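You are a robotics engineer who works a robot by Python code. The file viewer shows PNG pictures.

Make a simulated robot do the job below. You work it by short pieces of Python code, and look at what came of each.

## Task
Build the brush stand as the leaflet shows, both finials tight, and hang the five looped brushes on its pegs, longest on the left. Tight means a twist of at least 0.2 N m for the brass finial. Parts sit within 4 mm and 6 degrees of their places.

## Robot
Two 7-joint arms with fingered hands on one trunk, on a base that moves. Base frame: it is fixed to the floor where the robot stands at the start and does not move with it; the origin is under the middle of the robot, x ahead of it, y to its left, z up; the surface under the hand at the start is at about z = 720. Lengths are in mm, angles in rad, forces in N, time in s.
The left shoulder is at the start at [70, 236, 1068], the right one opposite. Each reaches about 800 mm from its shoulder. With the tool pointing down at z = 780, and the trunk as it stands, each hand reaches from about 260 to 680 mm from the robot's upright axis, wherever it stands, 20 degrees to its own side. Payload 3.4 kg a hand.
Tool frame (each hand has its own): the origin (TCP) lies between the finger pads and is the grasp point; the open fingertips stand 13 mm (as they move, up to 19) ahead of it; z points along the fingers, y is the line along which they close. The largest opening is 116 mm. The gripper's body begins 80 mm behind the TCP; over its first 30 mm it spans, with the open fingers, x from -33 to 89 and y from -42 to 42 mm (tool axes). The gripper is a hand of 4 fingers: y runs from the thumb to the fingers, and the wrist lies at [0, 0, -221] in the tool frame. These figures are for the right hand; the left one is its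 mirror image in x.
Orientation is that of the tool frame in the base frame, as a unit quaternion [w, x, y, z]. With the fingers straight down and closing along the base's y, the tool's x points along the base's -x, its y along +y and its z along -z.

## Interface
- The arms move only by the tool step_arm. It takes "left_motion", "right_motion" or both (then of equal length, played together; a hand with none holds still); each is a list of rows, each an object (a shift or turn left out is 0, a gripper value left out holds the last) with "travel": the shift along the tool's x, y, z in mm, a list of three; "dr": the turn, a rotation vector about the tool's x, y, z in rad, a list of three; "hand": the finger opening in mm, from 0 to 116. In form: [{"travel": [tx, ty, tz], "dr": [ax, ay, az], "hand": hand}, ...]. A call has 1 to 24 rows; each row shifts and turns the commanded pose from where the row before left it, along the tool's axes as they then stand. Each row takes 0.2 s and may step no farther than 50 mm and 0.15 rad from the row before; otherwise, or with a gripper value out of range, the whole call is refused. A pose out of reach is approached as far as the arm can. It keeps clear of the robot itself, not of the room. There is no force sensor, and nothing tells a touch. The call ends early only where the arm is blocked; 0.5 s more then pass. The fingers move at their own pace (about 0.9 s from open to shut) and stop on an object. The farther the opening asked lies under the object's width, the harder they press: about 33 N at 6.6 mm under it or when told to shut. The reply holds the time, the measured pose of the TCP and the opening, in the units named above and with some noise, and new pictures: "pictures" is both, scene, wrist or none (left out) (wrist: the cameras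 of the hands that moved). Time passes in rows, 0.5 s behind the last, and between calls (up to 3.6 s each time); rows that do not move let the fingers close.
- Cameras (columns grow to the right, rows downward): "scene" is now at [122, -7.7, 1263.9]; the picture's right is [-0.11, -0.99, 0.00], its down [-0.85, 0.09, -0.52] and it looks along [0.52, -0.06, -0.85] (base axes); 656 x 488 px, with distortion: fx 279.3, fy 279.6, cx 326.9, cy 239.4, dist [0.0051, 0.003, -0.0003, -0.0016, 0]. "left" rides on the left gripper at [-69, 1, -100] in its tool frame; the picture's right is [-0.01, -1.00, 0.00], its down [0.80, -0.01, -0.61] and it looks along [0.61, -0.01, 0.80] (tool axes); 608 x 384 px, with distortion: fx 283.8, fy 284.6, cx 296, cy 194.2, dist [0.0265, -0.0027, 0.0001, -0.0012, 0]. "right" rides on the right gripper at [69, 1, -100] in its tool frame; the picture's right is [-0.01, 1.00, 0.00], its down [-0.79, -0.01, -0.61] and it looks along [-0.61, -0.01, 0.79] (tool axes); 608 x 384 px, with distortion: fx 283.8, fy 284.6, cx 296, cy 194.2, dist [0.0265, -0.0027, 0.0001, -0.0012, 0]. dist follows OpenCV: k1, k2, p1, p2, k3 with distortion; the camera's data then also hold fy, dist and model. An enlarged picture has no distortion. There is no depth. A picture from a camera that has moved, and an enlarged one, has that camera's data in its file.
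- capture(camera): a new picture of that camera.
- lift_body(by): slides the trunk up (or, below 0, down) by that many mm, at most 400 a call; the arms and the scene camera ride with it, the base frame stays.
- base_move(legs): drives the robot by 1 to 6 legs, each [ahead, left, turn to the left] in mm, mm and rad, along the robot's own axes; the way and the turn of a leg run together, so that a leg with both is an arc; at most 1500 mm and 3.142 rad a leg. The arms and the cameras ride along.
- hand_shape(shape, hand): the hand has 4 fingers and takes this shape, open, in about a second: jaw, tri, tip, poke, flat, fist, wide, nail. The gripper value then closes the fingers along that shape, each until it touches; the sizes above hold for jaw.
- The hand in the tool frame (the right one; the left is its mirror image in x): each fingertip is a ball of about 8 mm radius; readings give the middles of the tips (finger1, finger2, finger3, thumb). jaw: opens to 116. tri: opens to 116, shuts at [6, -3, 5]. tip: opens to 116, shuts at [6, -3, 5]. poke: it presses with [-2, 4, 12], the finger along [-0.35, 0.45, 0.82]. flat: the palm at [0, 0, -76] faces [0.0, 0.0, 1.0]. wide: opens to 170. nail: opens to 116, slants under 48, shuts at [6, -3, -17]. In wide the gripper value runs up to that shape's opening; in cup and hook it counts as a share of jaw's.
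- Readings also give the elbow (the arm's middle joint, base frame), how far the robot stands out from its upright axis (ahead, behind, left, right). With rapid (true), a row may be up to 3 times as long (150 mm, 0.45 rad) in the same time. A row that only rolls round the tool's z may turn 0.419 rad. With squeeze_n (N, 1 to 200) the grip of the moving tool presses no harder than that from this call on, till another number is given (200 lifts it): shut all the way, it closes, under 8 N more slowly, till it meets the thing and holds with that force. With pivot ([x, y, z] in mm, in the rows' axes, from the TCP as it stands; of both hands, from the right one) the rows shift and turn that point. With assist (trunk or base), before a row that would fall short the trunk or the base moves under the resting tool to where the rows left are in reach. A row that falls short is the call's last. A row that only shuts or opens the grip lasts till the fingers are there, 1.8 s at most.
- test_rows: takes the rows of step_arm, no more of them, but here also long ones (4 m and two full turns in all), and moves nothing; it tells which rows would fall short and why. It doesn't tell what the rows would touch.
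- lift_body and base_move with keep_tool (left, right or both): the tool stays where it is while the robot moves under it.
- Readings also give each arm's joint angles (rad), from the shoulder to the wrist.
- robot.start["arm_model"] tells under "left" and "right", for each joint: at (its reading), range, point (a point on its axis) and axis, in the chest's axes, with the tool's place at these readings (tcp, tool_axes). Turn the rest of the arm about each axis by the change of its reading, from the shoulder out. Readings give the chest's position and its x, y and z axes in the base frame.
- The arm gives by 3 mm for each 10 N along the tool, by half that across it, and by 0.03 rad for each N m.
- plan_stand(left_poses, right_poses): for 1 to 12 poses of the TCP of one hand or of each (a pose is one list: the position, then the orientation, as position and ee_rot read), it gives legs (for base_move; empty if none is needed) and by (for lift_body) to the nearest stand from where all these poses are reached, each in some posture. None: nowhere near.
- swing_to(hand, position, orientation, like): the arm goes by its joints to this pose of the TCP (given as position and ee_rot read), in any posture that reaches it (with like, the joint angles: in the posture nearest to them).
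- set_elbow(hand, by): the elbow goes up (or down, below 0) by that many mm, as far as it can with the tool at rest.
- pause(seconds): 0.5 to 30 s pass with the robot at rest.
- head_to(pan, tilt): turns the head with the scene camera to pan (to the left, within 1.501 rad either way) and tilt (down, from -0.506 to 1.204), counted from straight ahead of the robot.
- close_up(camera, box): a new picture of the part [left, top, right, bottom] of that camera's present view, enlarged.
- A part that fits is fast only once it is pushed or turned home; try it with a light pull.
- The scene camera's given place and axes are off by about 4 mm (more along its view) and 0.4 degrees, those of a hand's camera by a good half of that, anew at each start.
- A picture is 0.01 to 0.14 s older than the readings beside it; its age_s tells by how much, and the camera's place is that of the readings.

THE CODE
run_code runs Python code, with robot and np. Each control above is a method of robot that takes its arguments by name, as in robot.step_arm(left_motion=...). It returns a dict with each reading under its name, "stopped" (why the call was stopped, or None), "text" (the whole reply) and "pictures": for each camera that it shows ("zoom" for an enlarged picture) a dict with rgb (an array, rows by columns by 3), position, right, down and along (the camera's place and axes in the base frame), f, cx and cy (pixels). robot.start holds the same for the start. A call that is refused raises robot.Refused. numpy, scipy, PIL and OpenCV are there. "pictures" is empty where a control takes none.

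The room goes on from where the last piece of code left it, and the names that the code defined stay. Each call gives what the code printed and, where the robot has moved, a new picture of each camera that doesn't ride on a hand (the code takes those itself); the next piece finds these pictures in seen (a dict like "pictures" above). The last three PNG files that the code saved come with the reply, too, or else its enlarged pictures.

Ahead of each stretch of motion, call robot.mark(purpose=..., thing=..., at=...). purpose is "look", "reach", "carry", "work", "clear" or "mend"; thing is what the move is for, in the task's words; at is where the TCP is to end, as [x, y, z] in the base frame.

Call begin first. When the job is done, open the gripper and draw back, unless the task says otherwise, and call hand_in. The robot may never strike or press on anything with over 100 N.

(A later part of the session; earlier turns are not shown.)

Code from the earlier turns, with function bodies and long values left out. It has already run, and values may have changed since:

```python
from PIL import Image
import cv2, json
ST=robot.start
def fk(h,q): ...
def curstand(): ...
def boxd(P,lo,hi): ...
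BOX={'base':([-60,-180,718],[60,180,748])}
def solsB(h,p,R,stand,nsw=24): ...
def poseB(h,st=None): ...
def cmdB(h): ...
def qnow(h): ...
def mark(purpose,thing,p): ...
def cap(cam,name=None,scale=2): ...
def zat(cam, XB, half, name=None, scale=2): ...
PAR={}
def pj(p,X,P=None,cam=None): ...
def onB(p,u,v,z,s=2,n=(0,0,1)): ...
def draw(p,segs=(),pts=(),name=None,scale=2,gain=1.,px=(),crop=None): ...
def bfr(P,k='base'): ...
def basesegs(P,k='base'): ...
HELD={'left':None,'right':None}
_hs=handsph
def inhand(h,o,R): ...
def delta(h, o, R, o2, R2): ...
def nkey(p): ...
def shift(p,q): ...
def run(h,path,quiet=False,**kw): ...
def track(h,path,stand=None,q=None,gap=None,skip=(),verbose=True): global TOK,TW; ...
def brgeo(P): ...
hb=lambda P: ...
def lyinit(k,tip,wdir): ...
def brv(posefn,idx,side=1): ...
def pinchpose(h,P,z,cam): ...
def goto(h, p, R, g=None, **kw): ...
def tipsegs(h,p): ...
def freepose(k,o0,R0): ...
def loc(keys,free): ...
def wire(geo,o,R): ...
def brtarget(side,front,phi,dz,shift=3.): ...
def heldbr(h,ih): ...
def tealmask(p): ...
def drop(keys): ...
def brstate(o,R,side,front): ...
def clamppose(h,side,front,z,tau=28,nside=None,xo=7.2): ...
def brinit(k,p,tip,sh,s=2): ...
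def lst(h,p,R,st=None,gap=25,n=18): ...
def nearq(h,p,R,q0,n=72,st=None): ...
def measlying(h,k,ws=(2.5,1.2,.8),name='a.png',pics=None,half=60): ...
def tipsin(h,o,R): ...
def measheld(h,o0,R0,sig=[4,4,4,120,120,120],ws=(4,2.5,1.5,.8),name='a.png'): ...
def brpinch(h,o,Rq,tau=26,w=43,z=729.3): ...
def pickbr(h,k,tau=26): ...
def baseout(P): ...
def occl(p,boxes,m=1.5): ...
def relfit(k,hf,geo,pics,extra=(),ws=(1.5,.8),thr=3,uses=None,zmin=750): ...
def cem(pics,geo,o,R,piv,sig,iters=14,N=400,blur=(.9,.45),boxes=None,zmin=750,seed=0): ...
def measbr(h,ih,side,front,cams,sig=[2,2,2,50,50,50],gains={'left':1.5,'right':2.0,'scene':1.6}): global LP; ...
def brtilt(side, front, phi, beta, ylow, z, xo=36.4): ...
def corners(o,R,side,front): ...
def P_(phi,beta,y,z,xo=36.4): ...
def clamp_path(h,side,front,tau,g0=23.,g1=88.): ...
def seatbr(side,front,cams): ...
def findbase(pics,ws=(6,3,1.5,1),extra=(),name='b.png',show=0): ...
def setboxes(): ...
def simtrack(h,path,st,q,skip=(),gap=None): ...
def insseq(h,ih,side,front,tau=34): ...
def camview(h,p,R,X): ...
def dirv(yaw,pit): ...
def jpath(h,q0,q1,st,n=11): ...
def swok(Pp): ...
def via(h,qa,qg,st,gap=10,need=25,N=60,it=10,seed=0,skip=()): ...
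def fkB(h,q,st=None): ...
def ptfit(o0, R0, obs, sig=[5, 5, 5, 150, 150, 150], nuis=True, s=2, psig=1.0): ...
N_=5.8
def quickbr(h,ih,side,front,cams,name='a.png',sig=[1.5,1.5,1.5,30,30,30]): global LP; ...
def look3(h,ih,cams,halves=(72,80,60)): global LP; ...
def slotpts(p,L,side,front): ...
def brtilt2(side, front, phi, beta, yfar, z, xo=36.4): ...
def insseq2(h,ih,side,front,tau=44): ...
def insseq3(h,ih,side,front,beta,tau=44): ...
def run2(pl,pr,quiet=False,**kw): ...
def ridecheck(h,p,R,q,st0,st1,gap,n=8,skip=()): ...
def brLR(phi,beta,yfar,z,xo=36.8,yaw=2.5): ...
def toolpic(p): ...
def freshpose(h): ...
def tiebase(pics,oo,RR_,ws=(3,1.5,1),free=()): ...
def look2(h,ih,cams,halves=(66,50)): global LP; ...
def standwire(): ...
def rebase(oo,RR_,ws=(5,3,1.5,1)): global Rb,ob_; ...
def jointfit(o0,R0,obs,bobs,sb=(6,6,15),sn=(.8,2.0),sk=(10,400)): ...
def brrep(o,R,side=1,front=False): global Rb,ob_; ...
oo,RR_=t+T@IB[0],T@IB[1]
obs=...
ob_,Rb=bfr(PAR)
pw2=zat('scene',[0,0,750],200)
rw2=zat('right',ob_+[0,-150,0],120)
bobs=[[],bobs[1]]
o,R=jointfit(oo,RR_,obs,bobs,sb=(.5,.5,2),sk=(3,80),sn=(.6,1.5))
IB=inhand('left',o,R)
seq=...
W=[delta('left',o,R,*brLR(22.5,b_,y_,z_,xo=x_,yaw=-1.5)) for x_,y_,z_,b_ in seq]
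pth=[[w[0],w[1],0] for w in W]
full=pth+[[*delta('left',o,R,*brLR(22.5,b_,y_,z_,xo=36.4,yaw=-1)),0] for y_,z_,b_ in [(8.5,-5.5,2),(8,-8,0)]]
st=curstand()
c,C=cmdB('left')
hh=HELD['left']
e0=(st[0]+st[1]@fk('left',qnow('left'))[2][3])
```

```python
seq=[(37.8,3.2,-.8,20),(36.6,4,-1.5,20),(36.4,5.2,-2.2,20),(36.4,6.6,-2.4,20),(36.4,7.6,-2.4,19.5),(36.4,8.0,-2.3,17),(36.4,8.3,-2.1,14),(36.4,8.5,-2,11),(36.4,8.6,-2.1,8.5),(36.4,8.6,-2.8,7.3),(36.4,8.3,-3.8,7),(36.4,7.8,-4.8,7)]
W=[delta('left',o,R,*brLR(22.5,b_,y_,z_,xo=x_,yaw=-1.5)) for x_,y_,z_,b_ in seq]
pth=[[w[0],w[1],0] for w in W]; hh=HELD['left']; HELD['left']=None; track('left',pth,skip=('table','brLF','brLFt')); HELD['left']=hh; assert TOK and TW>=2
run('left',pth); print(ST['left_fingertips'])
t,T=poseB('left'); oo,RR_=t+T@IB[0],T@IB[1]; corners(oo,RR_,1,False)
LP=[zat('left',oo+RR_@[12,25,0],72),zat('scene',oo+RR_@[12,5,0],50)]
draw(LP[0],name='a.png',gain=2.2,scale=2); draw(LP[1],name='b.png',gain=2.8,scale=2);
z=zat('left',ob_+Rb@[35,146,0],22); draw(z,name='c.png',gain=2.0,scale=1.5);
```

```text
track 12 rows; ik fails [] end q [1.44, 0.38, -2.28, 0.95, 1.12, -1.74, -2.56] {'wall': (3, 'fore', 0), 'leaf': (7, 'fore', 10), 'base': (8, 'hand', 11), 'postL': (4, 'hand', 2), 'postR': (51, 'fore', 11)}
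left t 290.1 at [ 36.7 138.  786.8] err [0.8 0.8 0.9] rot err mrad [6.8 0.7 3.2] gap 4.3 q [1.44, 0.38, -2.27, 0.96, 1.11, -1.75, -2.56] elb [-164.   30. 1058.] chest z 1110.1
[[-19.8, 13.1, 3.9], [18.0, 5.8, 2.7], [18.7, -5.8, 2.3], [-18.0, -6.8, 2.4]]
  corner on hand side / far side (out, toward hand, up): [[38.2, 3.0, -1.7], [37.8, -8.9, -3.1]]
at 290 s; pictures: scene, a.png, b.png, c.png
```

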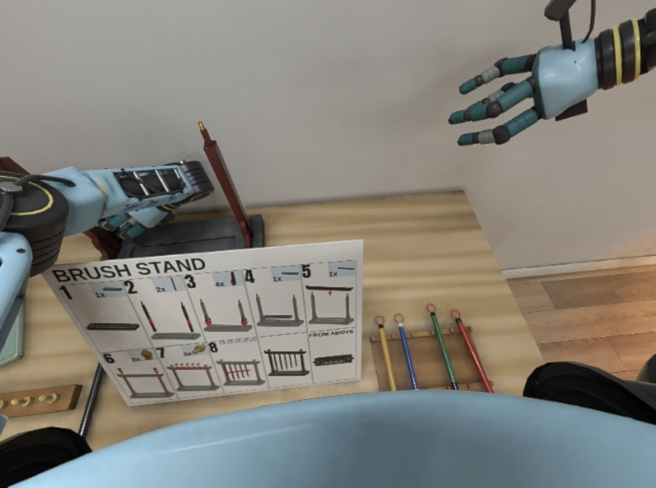

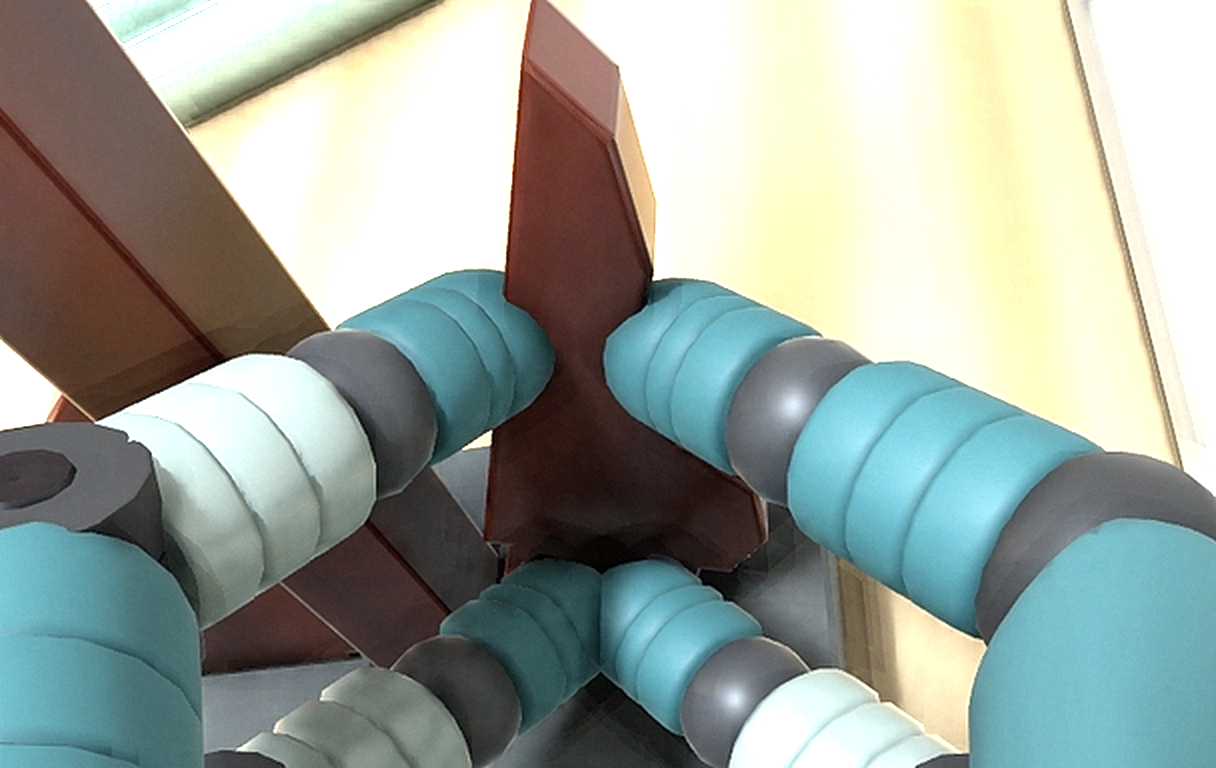

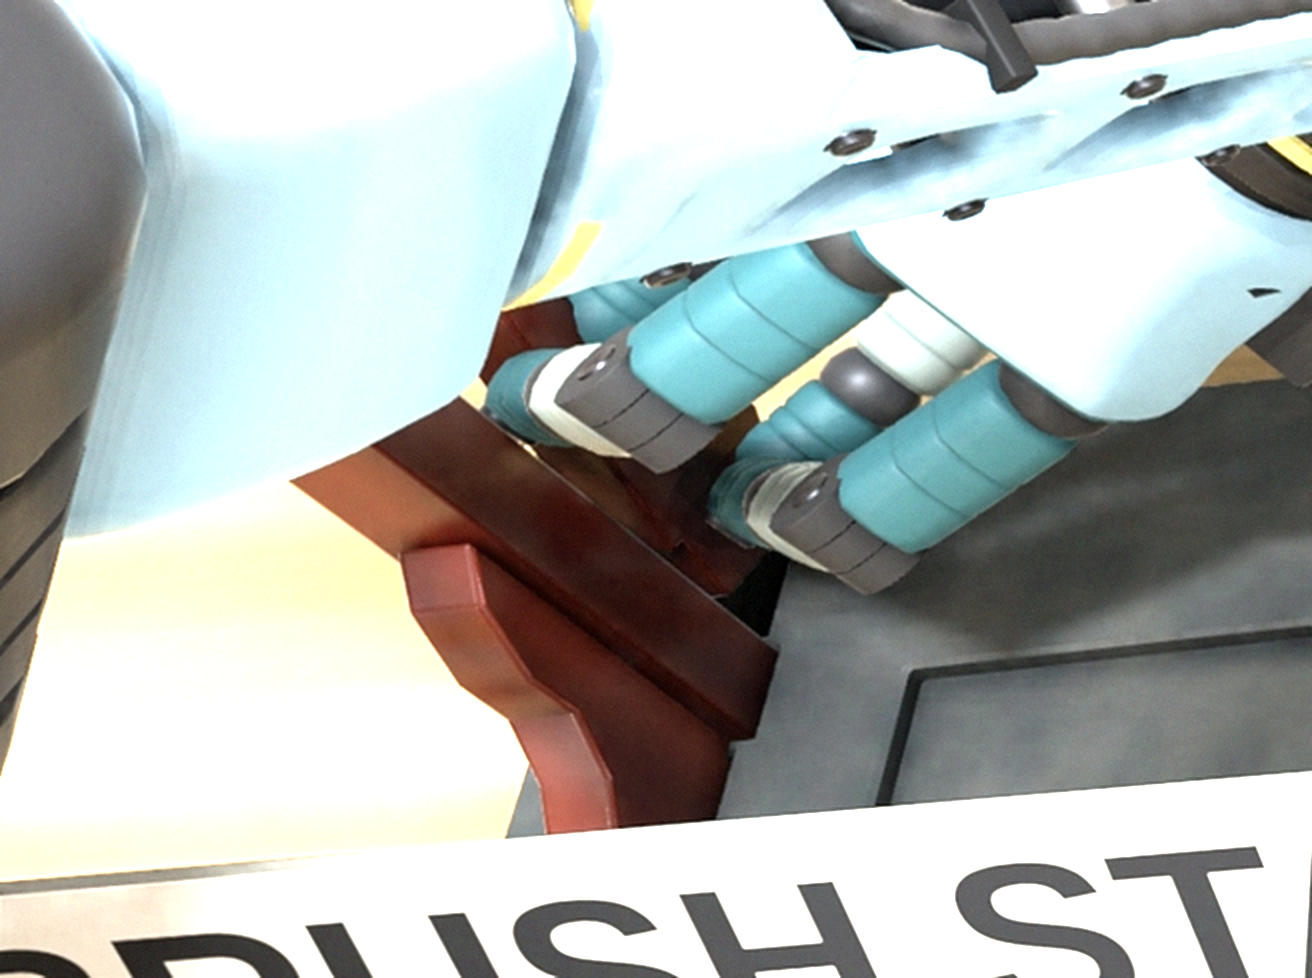

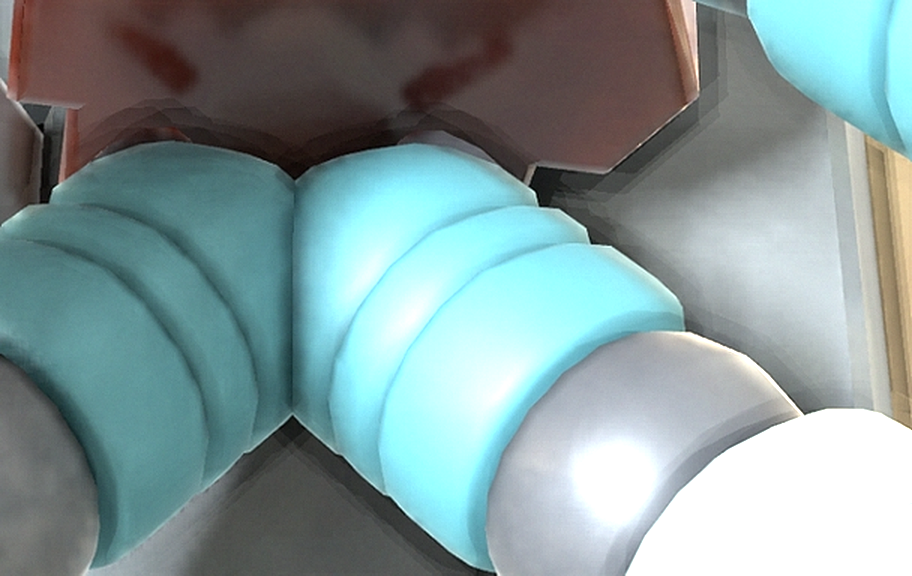

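```python
obs=[(LP[0],[((0,67.8,N_),(524,62)),((8.3,61.4,N_),(613,137)),((8.3,61.4,-N_),(619,66)),((14.2,48.3,N_),(652,273)),((0,0,N_),(484,541)),((3.2,0,N_),(511,543)),((29.2,0,N_),(700,570)),((33.2,0,N_),(732,573)),((36.2,7.9,N_),(767,541))]),
(LP[1],[((3.3,-13.4,N_),(727,598)),((3.2,0,N_),(684,542))])]
bobs=[[((-12.0,143.0,0),(361,657))],[((1.7,116.6,0),(911,671)),((9.4,140.6,0),(778,650)),((-9.4,140.6,0),(755,738)),((12.6,143.4,0),(767,637))]]
o,R=jointfit(oo,RR_,obs,bobs,sb=(1,1.5,2),sk=(2,40),sn=(.6,1.5)); brrep(o,R)
LP2=[zat('left',oo+RR_@[12,25,0],72),zat('scene',oo+RR_@[12,5,0],50)]; print(shift(LP[0],LP2[0]),shift(LP[1],LP2[1]))
```

```text
left [[-2, -5], [0, 6], [1, 1], [2, -1], [1, 0], [-2, 1], [2, -1], [-1, -1], [1, 0], [-1, 1]]
   scene [[0, 3], [0, 0], [-6, 0], [2, -1], [-1, -1], [2, -1]]
 base [  2.2  -1.8 749.4  15.8] [array([ 0.2,  0. , -0.6, -0.1,  0. , -0.1]), array([-0.2, -0.2, -0.1,  0.9, -0.6,  0.8])]
 outer corner [38.6  0.1 -1.5] inner corner [14.8  1.4  8.6] tip [43.8  9.5 84.4] lean 23.3 sideways 5.6 yaw -2.9
  corner on hand side / far side (out, toward hand, up): [[38.5, 5.9, -1.0], [38.6, -6.0, -2.3]]
  tips in part [[-3.1, 35.7, 5.7], [9.6, 1.7, 18.6], [21.2, 2.8, 18.6], [16.9, 37.2, 6.6]]
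 true yaw -0.5 tilt 6.3
(array([-0.7, -0.7], dtype=float32), 0.995) (array([-6.1, -6.1], dtype=float32), 0.999)
at 290 s; pictures: a.png
```

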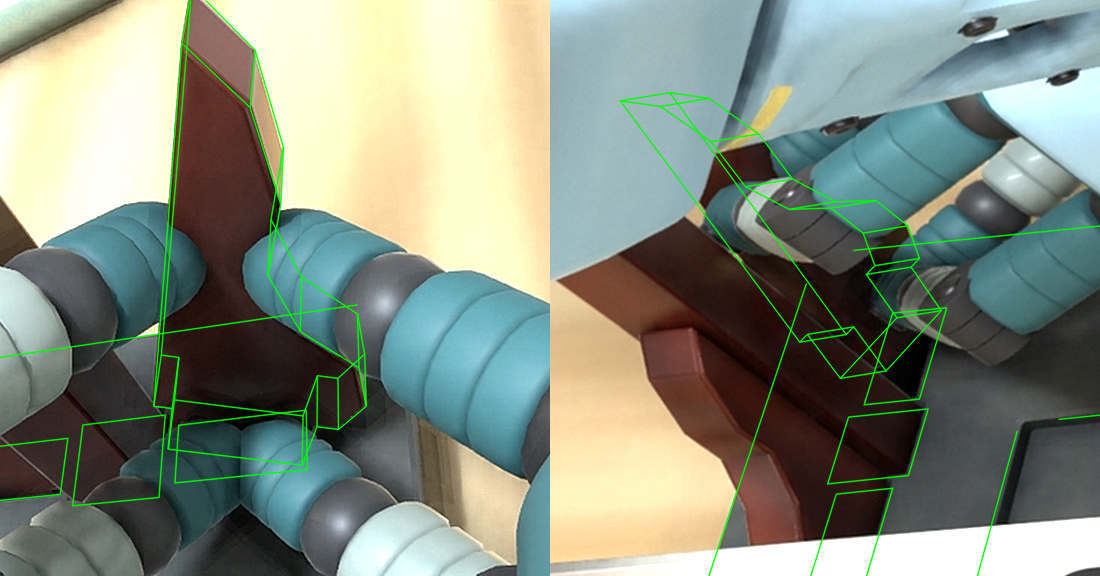

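```python
IB=inhand('left',o,R); c,C=cmdB('left')
run('left',[[c+np.array(d),C,0] for d in ([-.3,0,-1],[-.6,-.2,-2],[-.9,-.7,-3],[-1.1,-1.3,-4])]); print(ST['left_fingertips'])
t,T=poseB('left'); oo,RR_=t+T@IB[0],T@IB[1]; corners(oo,RR_,1,False)
LP=[zat('left',oo+RR_@[12,25,0],72),zat('scene',oo+RR_@[12,5,0],50)]
draw(LP[0],name='a.png',gain=2.2,scale=2); draw(LP[1],name='b.png',gain=2.8,scale=2);
Image.fromarray(np.hstack([draw(p,wire(brgeo(PAR),oo,RR_)+[tuple(s) for s in basesegs(PAR)]+[tuple(s) for s in baseout(PAR)],gain=1.9,scale=1.5,crop=[210,0,760,576] if p['cam']!='scene' else [210,80,760,656]) for p in LP])).save('c.png')
```

```text
left t 291.5 at [ 35.5 135.9 787.1] err [0.7 0.1 5.2] rot err mrad [12.7 -2.   0.8] gap 4.6 q [1.44, 0.38, -2.27, 0.96, 1.1, -1.75, -2.55] elb [-162.   29. 1058.] chest z 1110.7
[[-19.8, 13.1, 3.9], [19.5, 5.2, 3.1], [18.7, -5.8, 2.3], [-18.7, -6.7, 3.1]]
  corner on hand side / far side (out, toward hand, up): [[37.4, 7.7, -0.7], [37.5, -4.2, -1.9]]
at 292 s; pictures: scene, a.png, b.png, c.png
```

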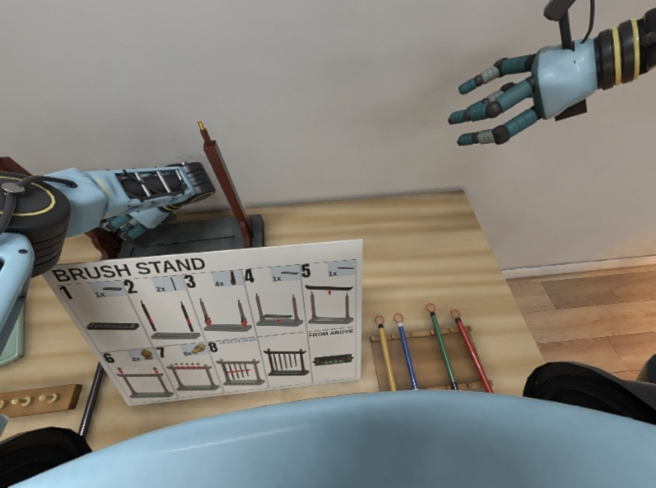

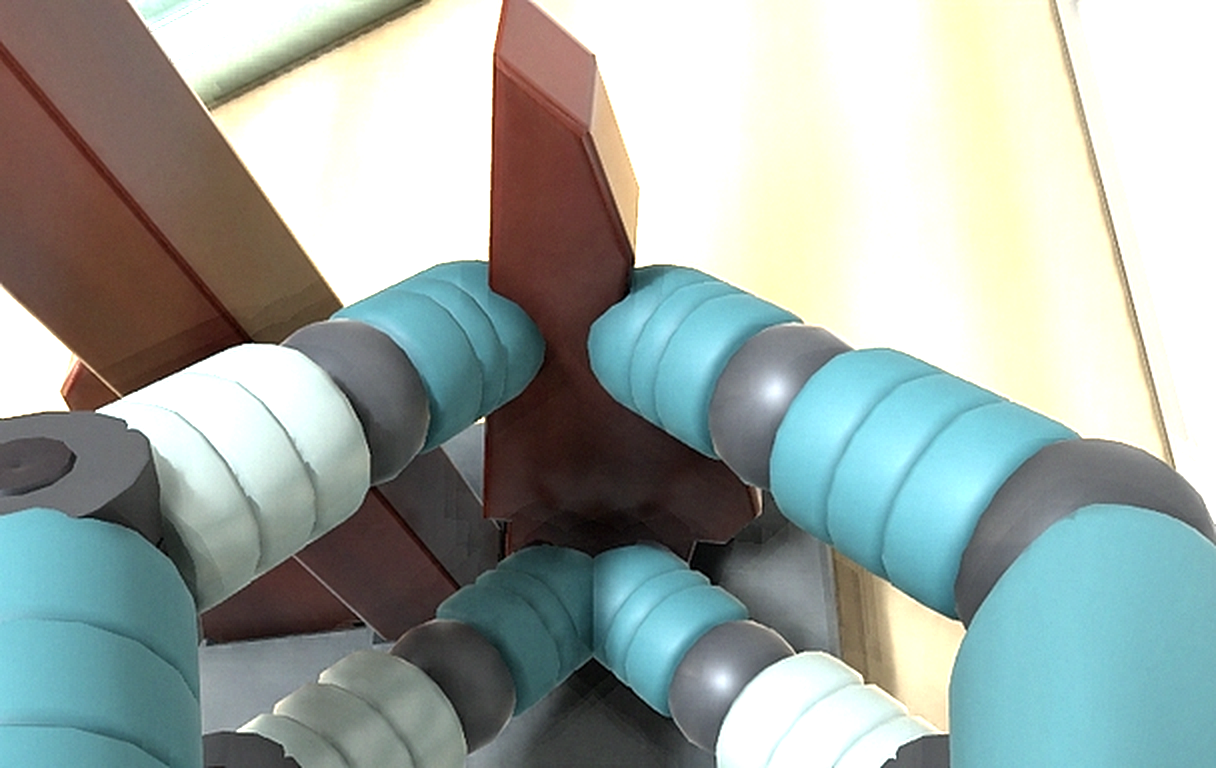

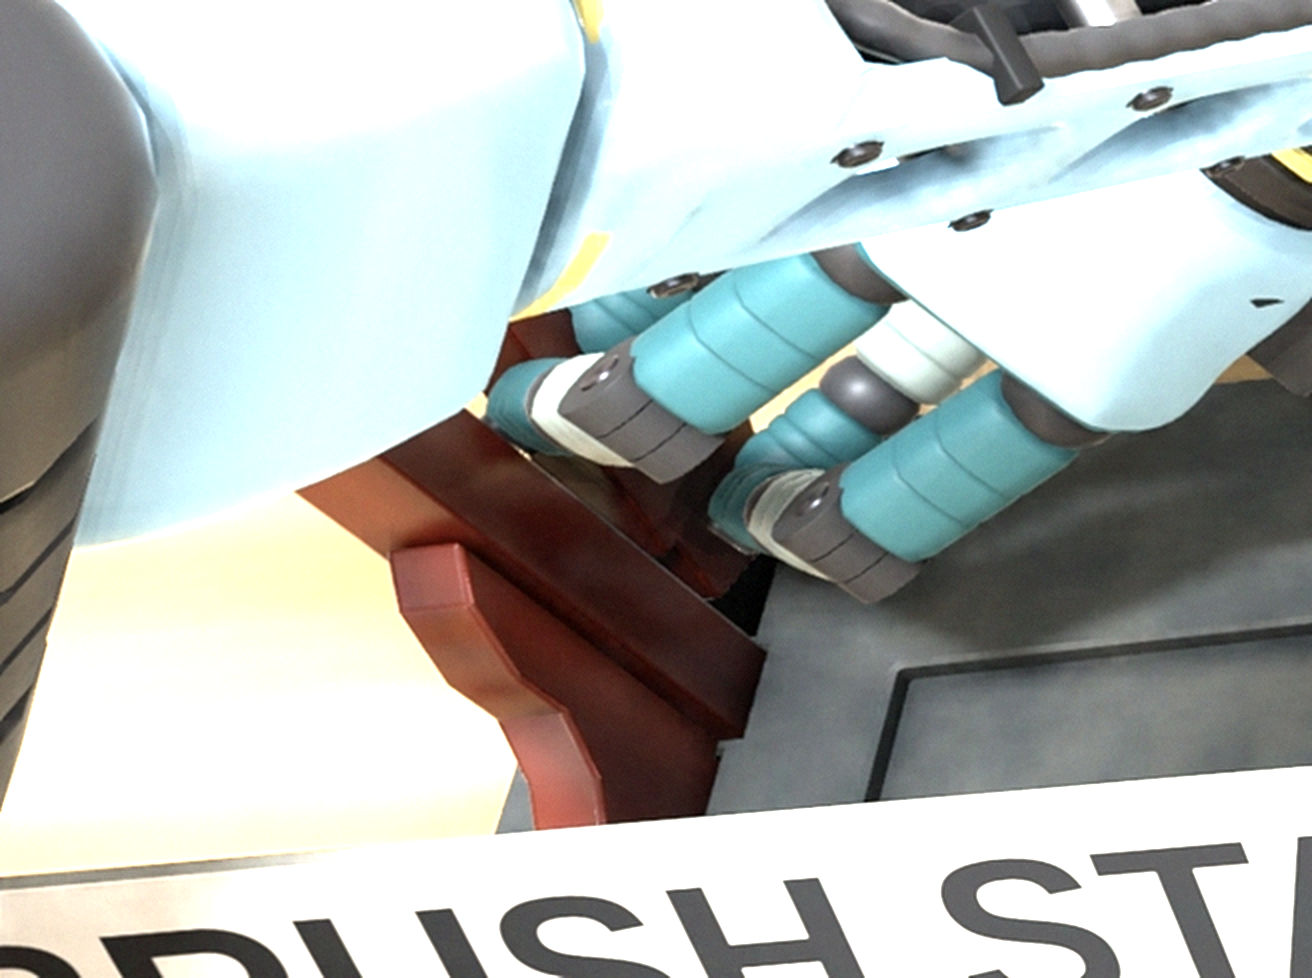

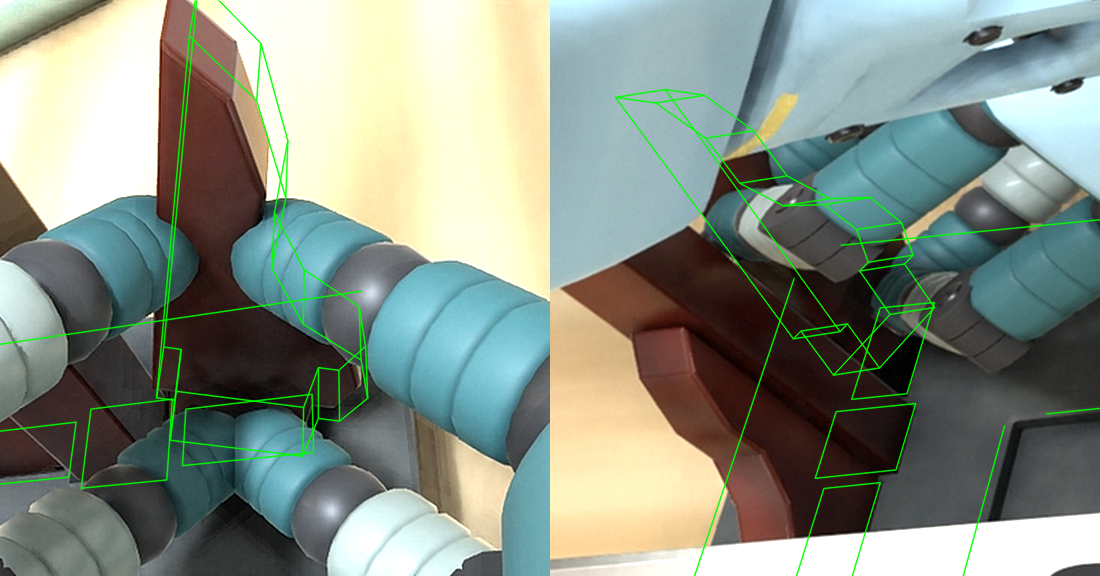

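```python
mark('mend','bracket',poseB('left')[0]+[0,0,-7])
c,C=cmdB('left'); run('left',[[c+[0,0,2.5],C,0],[c+[0,0,4.2],C,0]])
pw3=zat('scene',[0,0,750],200); rw3=zat('right',ob_+[0,-150,0],120)
def patchshift(p,q,X,r=22):
    a=pj(p,np.array([X],float))[0]; b=pj(q,np.array([X],float))[0]; g=lambda P,u:cv2.getRectSubPix(cv2.cvtColor(P['rgb'].astype(np.uint8),cv2.COLOR_RGB2GRAY).astype(np.float32),(2*r,2*r),(float(u[0]),float(u[1])))
    M=np.eye(2,3,dtype=np.float32); cc,M=cv2.findTransformECC(g(p,a),g(q,b),M,cv2.MOTION_TRANSLATION,(3,100,1e-5),None,3); u=b+M[:,2]
    return (onB(q,u[0]*2+.5,u[1]*2+.5,X[2])-onB(q,b[0]*2+.5,b[1]*2+.5,X[2])).round(1),round(cc,3)
PAR[nkey(pw2)][:]=0
for nm,X in (('recess L',[4,114,749.4]),('recess R',[7,-120,749.4]),('corner R',[64,-180,749.4]),('leaflet',[-185,-100,962]),('leaflet2',[-185,-170,962])): print(nm,patchshift(pw2,pw3,X))
print('right cam',patchshift(rw2,rw3,[-52,-183,749.4]),patchshift(rw2,rw3,[66,-180,749.4]))
t,T=poseB('left'); oo,RR_=t+T@IB[0],T@IB[1]
LP=[zat('left',oo+RR_@[12,25,0],72),zat('scene',oo+RR_@[12,5,0],50)]
draw(LP[0],name='a.png',gain=2.4,scale=2); draw(LP[1],name='b.png',gain=3.4,scale=2,crop=[400,300,1100,850]); 
z=zat('left',ob_+Rb@[26,146,0],24); draw(z,name='c.png',gain=2.0,scale=2);
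```

```text
left t 292.5 at [ 35.1 136.6 787.7] err [0.3 0.7 1.6] rot err mrad [ 4.  -0.5 -2.4] gap 4.2 q [1.45, 0.39, -2.27, 0.98, 1.11, -1.76, -2.54] elb [-164.   30. 1060.] chest z 1110.8
recess L (array([-2.2,  0.8,  0. ]), 0.915)
recess R (array([0.4, 1. , 0. ]), 0.893)
corner R (array([1. , 1.4, 0. ]), 0.993)
leaflet (array([ 0., -0.,  0.]), 1.0)
leaflet2 (array([-0. , -0.2,  0. ]), 0.996)
right cam (array([1.1, 0.5, 0. ]), 0.992) (array([ 0.9,  1.2, -0. ]), 0.984)
at 293 s; pictures: scene, a.png, b.png, c.png
```

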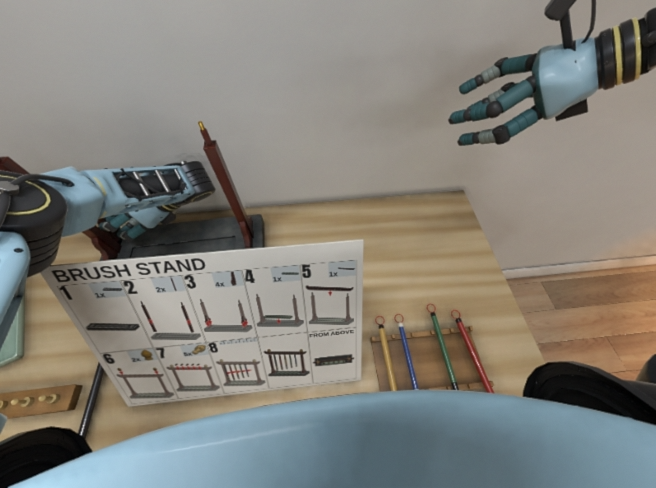

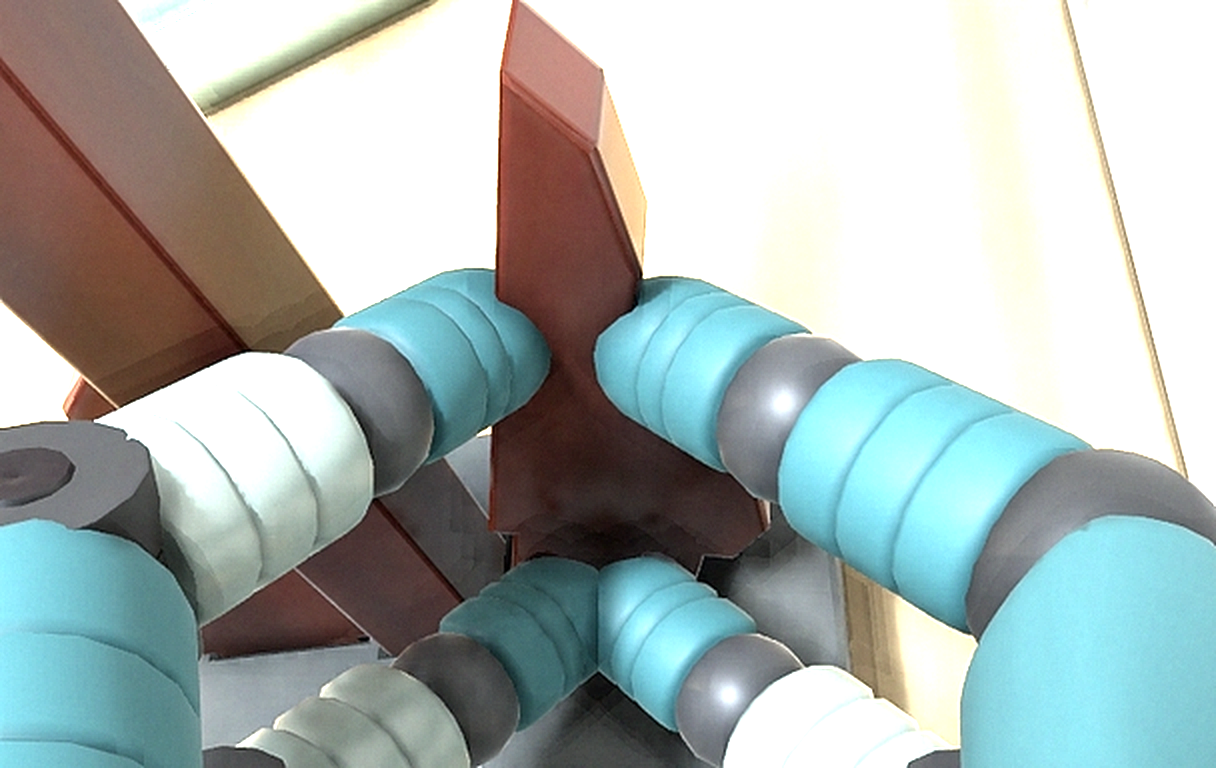

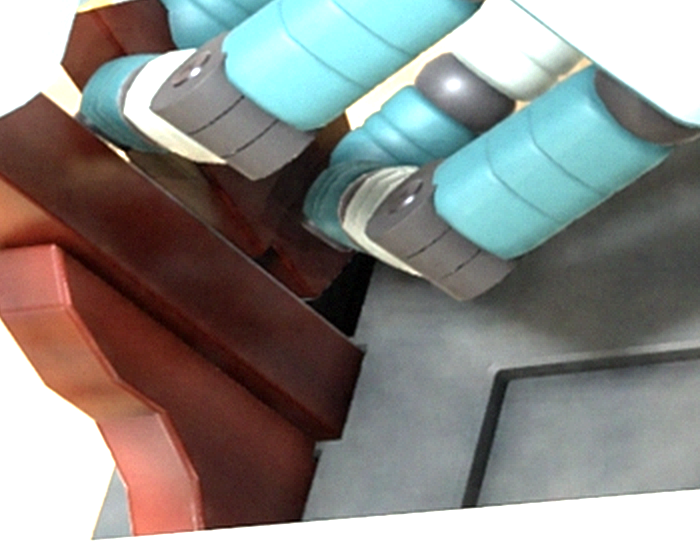

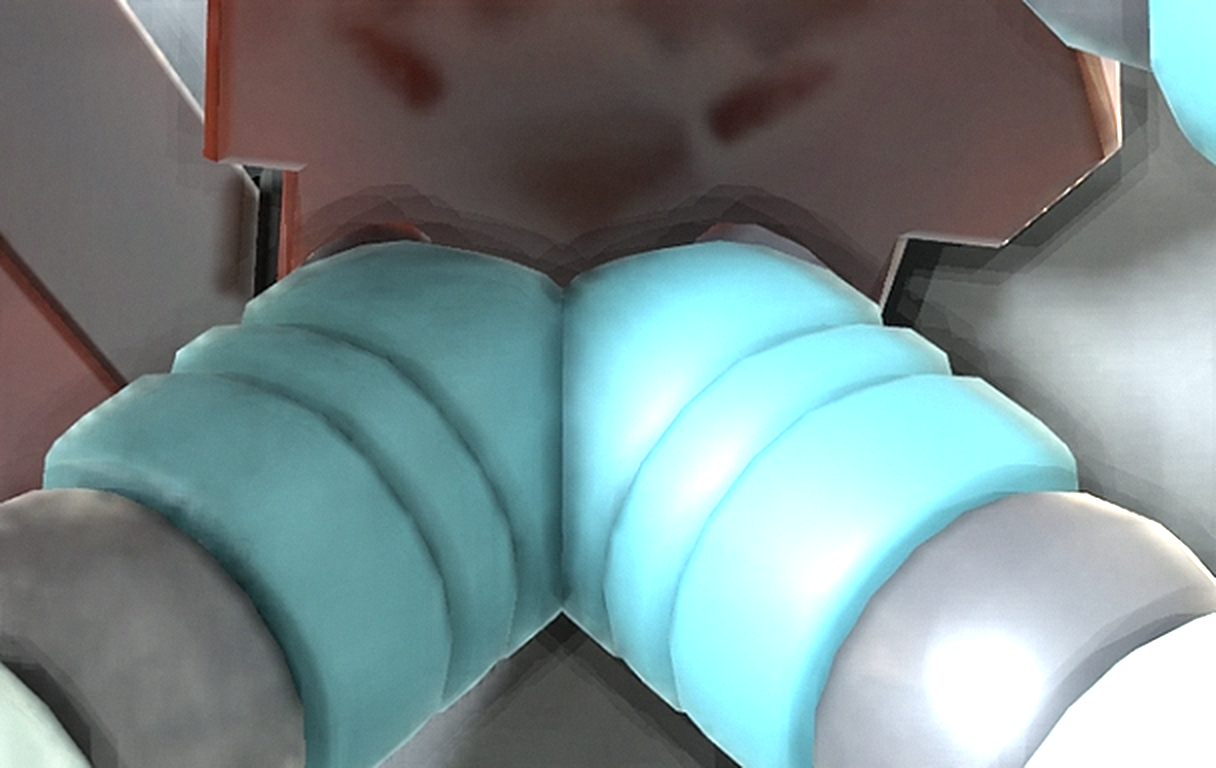

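```python
PAR['base']=np.array([3.7-0.9,-3.3+1.0,749.4,14.7+11]); setboxes(); ob_,Rb=bfr(PAR)
obs=[(LP[0],[((0,67.8,N_),(501,70)),((8.3,61.4,N_),(597,148)),((8.3,61.4,-N_),(603,69)),((14.2,48.3,N_),(642,281)),((0,0,N_),(493,531)),((3.2,0,N_),(519,533)),((29.2,0,N_),(701,555)),((33.2,0,N_),(734,557)),((36.2,7.9,N_),(767,529))]),
(LP[1],[((3.3,-13.4,N_),(715,600)),((3.2,0,N_),(673,546))])]
bobs=[[((-12.0,143.0,0),(371,641))],[((1.7,116.6,0),(898,671)),((9.4,140.6,0),(765,650)),((-9.4,140.6,0),(741,739)),((12.6,143.4,0),(754,637))]]
o,R=jointfit(oo,RR_,obs,bobs,sb=(.7,.7,2),sk=(3,50),sn=(.6,1.5)); brrep(o,R)
```

```text
left [[0, 0], [-2, 3], [1, 0], [1, -7], [-3, -1], [-5, 0], [4, 0], [0, 1], [2, 0], [-1, 2]]
   scene [[0, 3], [1, -1], [-6, -1], [1, 0], [0, -1], [1, -1]]
 base [  2.5  -1.9 749.4  26. ] [array([ 0.1,  0.3, -0.6, -0.4, -0. , -0.1]), array([-0.2, -0.1, -0.1,  0.2, -0.9,  0.3])]
 outer corner [39.  -0.5 -0.7] inner corner [14.9  1.2  8.6] tip [41.4  5.4 85.6] lean 21.3 sideways 2.8 yaw -3.7
  corner on hand side / far side (out, toward hand, up): [[38.6, 6.5, -0.5], [39.2, -5.4, -1.3]]
  tips in part [[-2.1, 36.7, 4.6], [10.3, 1.5, 19.2], [21.2, 3.6, 19.0], [19.0, 37.1, 4.8]]
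 true yaw -2.5 tilt 4.0
at 293 s; pictures: a.png
```

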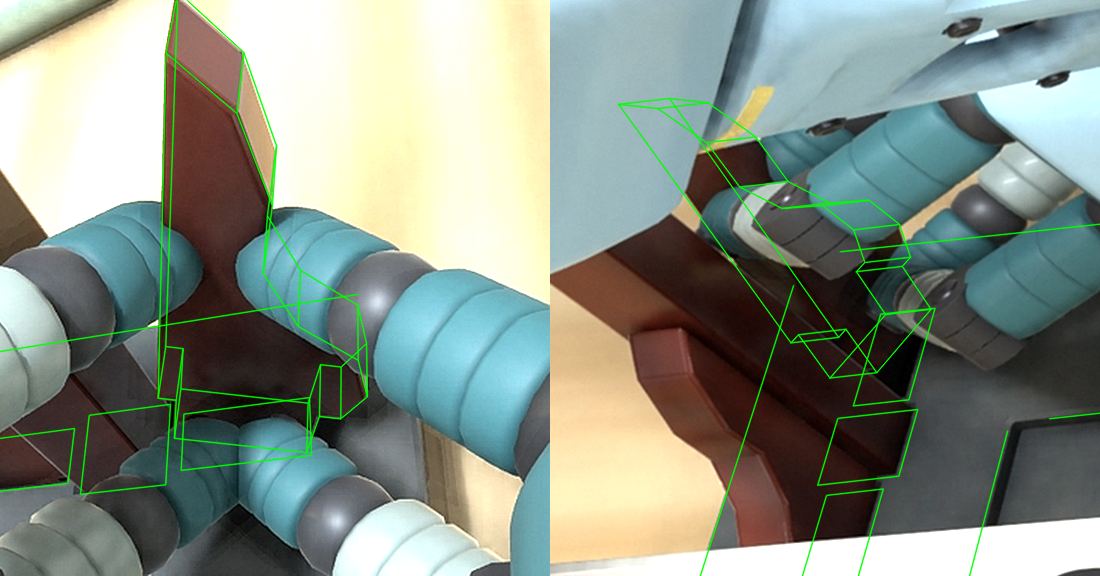

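```python
o=o+[0,-.9,1.3]; IB=inhand('left',o,R); heldbr('left',IB)
seq=[(39.2,4.5,1.2,4.5,2.5),(38.6,4.2,2.2,7,2),(37.2,3.8,2.6,11,1),(35.8,3.5,2.4,15,0),(35.2,3.5,1.4,17.5,-1),(35.2,3.5,0,18,-1),(35.2,3.7,-1.4,18,-1)]
W=[delta('left',o,R,*brLR(22,b_,y_,z_,xo=x_,yaw=w_)) for x_,y_,z_,b_,w_ in seq]
pth=[[w[0],w[1],0] for w in W]; hh=HELD['left']; HELD['left']=None; track('left',pth,skip=('table','brLF','brLFt')); HELD['left']=hh; print([(p+R_@[0,0,-221]).round().tolist() for p,R_,_ in (pth[0],pth[-1])]); assert TOK and TW>=0
run('left',pth); print(ST['left_fingertips'])
pw4=zat('scene',[0,0,750],200); print('base moved',patchshift(pw3,pw4,[2,115,749.4]),patchshift(pw3,pw4,[66,-180,749.4]))
t,T=poseB('left'); oo,RR_=t+T@IB[0],T@IB[1]; corners(oo,RR_,1,False)
LP=[zat('left',oo+RR_@[12,25,0],72),zat('scene',oo+RR_@[12,5,0],50)]
draw(LP[0],name='a.png',gain=2.4,scale=2); draw(LP[1],name='b.png',gain=3.0,scale=2); 
z=zat('left',ob_+Rb@[26,146,0],24); draw(z,name='c.png',gain=2.0,scale=2);
```

```text
track 7 rows; ik fails [] end q [1.51, 0.52, -2.17, 1.04, 1.22, -1.67, -2.65] {'wall': (-5, 'fore', 4), 'leaf': (8, 'fore', 0), 'base': (9, 'hand', 0), 'postL': (4, 'hand', 4), 'postR': (50, 'fore', 0)}
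[[67.0, -63.0, 878.0], [75.0, -25.0, 922.0]]
Traceback (most recent call last):
  File "code195", line 5, in <module>
    pth=[[w[0],w[1],0] for w in W]; hh=HELD['left']; HELD['left']=None; track('left',pth,skip=('table','brLF','brLFt')); HELD['left']=hh; print([(p+R_@[0,0,-221]).round().tolist() for p,R_,_ in (pth[0],pth[-1])]); assert TOK and TW>=0
                                                                                                                                                                                                                             ^^^^^^^^^^^^^
AssertionError
at 293 s; pictures: none, as the robot has not moved
```

```python
seq=[(39.2,4.5,1.2,4.5,2.5,21.3),(38.7,4.2,2.2,7,2,21),(37.5,3.8,2.6,11,1.2,20.6),(36.2,3.5,2.4,15,.4,20.2),(35.6,3.5,1.4,17.5,-.3,20),(35.6,3.5,0,18,-.3,20),(35.6,3.7,-1.4,18,-.3,20)]
W=[delta('left',o,R,*brLR(p_,b_,y_,z_,xo=x_,yaw=w_)) for x_,y_,z_,b_,w_,p_ in seq]
pth=[[w[0],w[1],0] for w in W]; hh=HELD['left']; HELD['left']=None; track('left',pth,skip=('table','brLF','brLFt')); HELD['left']=hh; print([(p+R_@[0,0,-221]).round().tolist() for p,R_,_ in (pth[0],pth[-1])]); assert TOK and TW>=0
run('left',pth); print(ST['left_fingertips'])
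pw4=zat('scene',[0,0,750],200); print('base moved',patchshift(pw3,pw4,[2,115,749.4]),patchshift(pw3,pw4,[66,-180,749.4]))
t,T=poseB('left'); oo,RR_=t+T@IB[0],T@IB[1]; corners(oo,RR_,1,False)
LP=[zat('left',oo+RR_@[12,25,0],72),zat('scene',oo+RR_@[12,5,0],50)]
draw(LP[0],name='a.png',gain=2.4,scale=2); draw(LP[1],name='b.png',gain=3.0,scale=2); 
z=zat('left',ob_+Rb@[26,146,0],24); draw(z,name='c.png',gain=2.0,scale=2);
```

```text
track 7 rows; ik fails [] end q [1.52, 0.54, -2.18, 1.09, 1.2, -1.66, -2.6] {'wall': (1, 'fore', 4), 'leaf': (8, 'fore', 0), 'base': (9, 'hand', 0), 'postL': (3, 'hand', 5), 'postR': (50, 'fore', 0)}
[[66.0, -63.0, 879.0], [69.0, -26.0, 923.0]]
left t 294.5 at [ 31.7 144.5 789.5] err [ 0.6 -0.1  1.9] rot err mrad [1.6 6.4 2.2] gap 4.8 q [1.55, 0.54, -2.21, 1.11, 1.23, -1.66, -2.6] elb [-172.   65. 1087.] chest z 1110.3
[[-18.6, 12.0, 4.6], [19.5, 5.2, 3.1], [18.7, -5.8, 2.3], [-18.0, -8.1, 4.1]]
base moved (array([-3. , -0.5,  0. ]), 0.88) (array([0.6, 0.9, 0. ]), 0.984)
  corner on hand side / far side (out, toward hand, up): [[35.8, 8.6, 2.5], [35.6, -2.8, -1.2]]
at 295 s; pictures: scene, a.png, b.png, c.png
```

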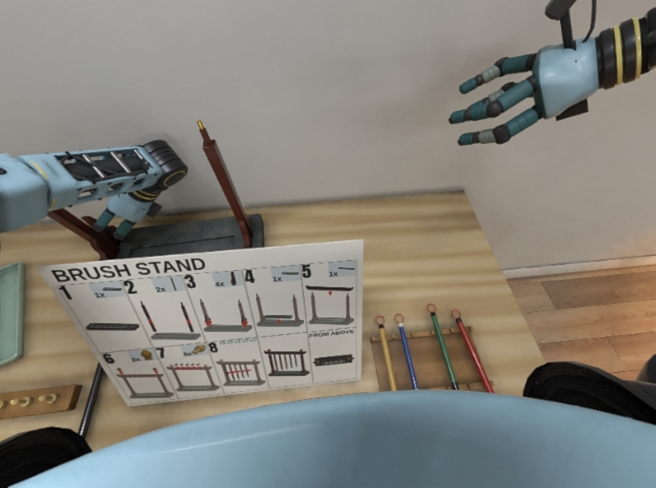

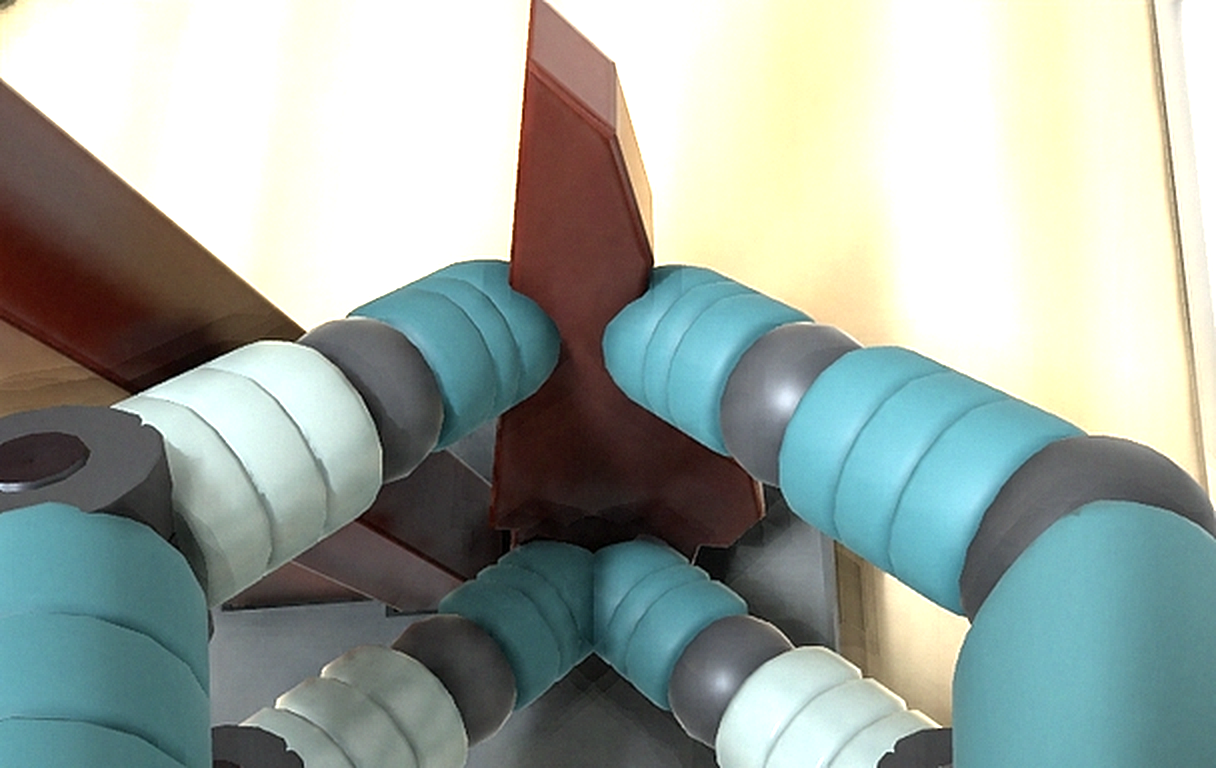

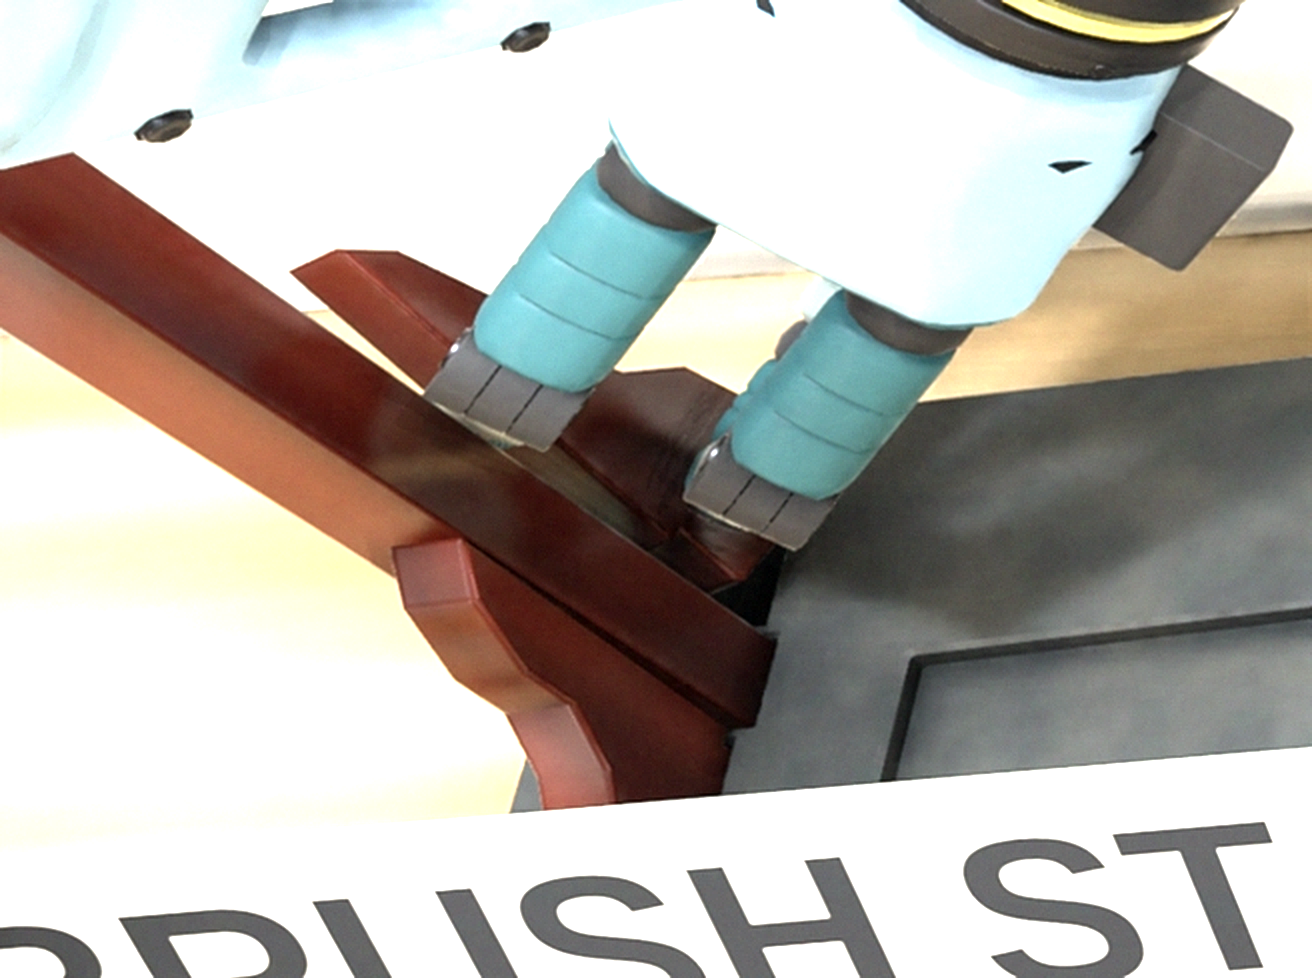

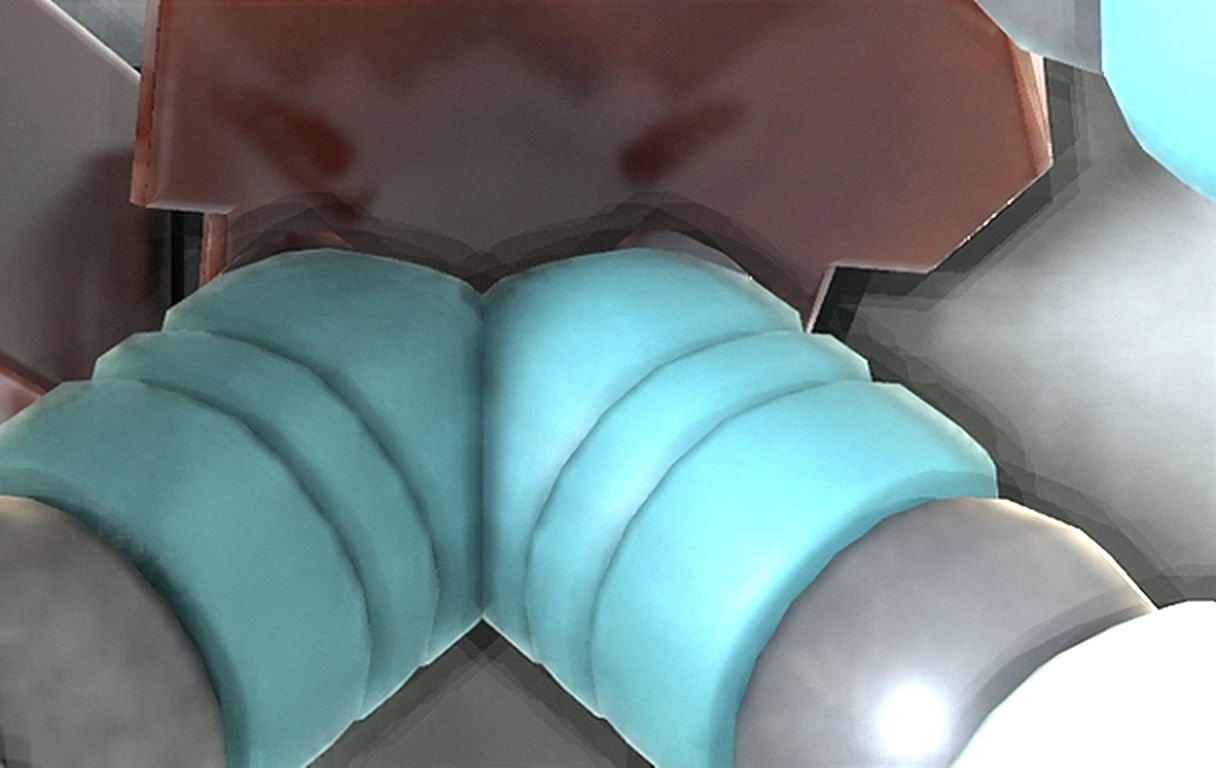

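```python
pw5=zat('scene',[0,0,750],200); print('base moved since',patchshift(pw4,pw5,[0,115,749.4]),patchshift(pw4,pw5,[66,-180,749.4]))
PAR['base']=np.array([1.2,-1.8,749.4,37.]); rebase(oo,RR_,ws=(3,1.5,1))
t,T=poseB('left'); H=_hs('left',8); P=t+H[:,:3]@T.T; d=boxd(P,*BOX['postL'])-H[:,3]
for i in np.argsort(d)[:5]: print(H[i],(Rb.T@(P[i]-ob_)-[0,150,0]).round(1),d[i].round(1))
p=zat('left',t+T@[-19,25,-15],45); draw(p,standwire(),name='a.png',gain=2,scale=2)
p=cap('left'); draw(p,standwire(),name='b.png',gain=1.5,scale=2);
```

```text
base moved since (array([-0.3, -0.3,  0. ]), 0.948) (array([ 0.7, -0.1,  0. ]), 0.99)
[  1.3  -1.5 749.3  44. ] [array([ 0.1,  0. , -0.4, -0.6, -1.2,  0.3]), array([-0.1, -0.1, -0.2,  0.9, -0.7, -0.6]), array([ 0.2, -0.1, -0.2,  0. ,  0.3,  0.2])]
[19. 12.  5.  8.] [ 20.4 -13.3  26.1] 4.0
[-19.   28.6 -42.   11.5] [ 19.4 -25.5  87.5] 7.4
[-19.   16.8 -18.    9.5] [27.4 -7.2 69.8] 8.8
[-19.  12.   5.   8.] [28.7 10.6 54.5] 11.0
[ 19.   16.8 -18.    9.5] [ 19.1 -31.   41.4] 14.0
at 300 s; pictures: c.png, a.png, b.png
```

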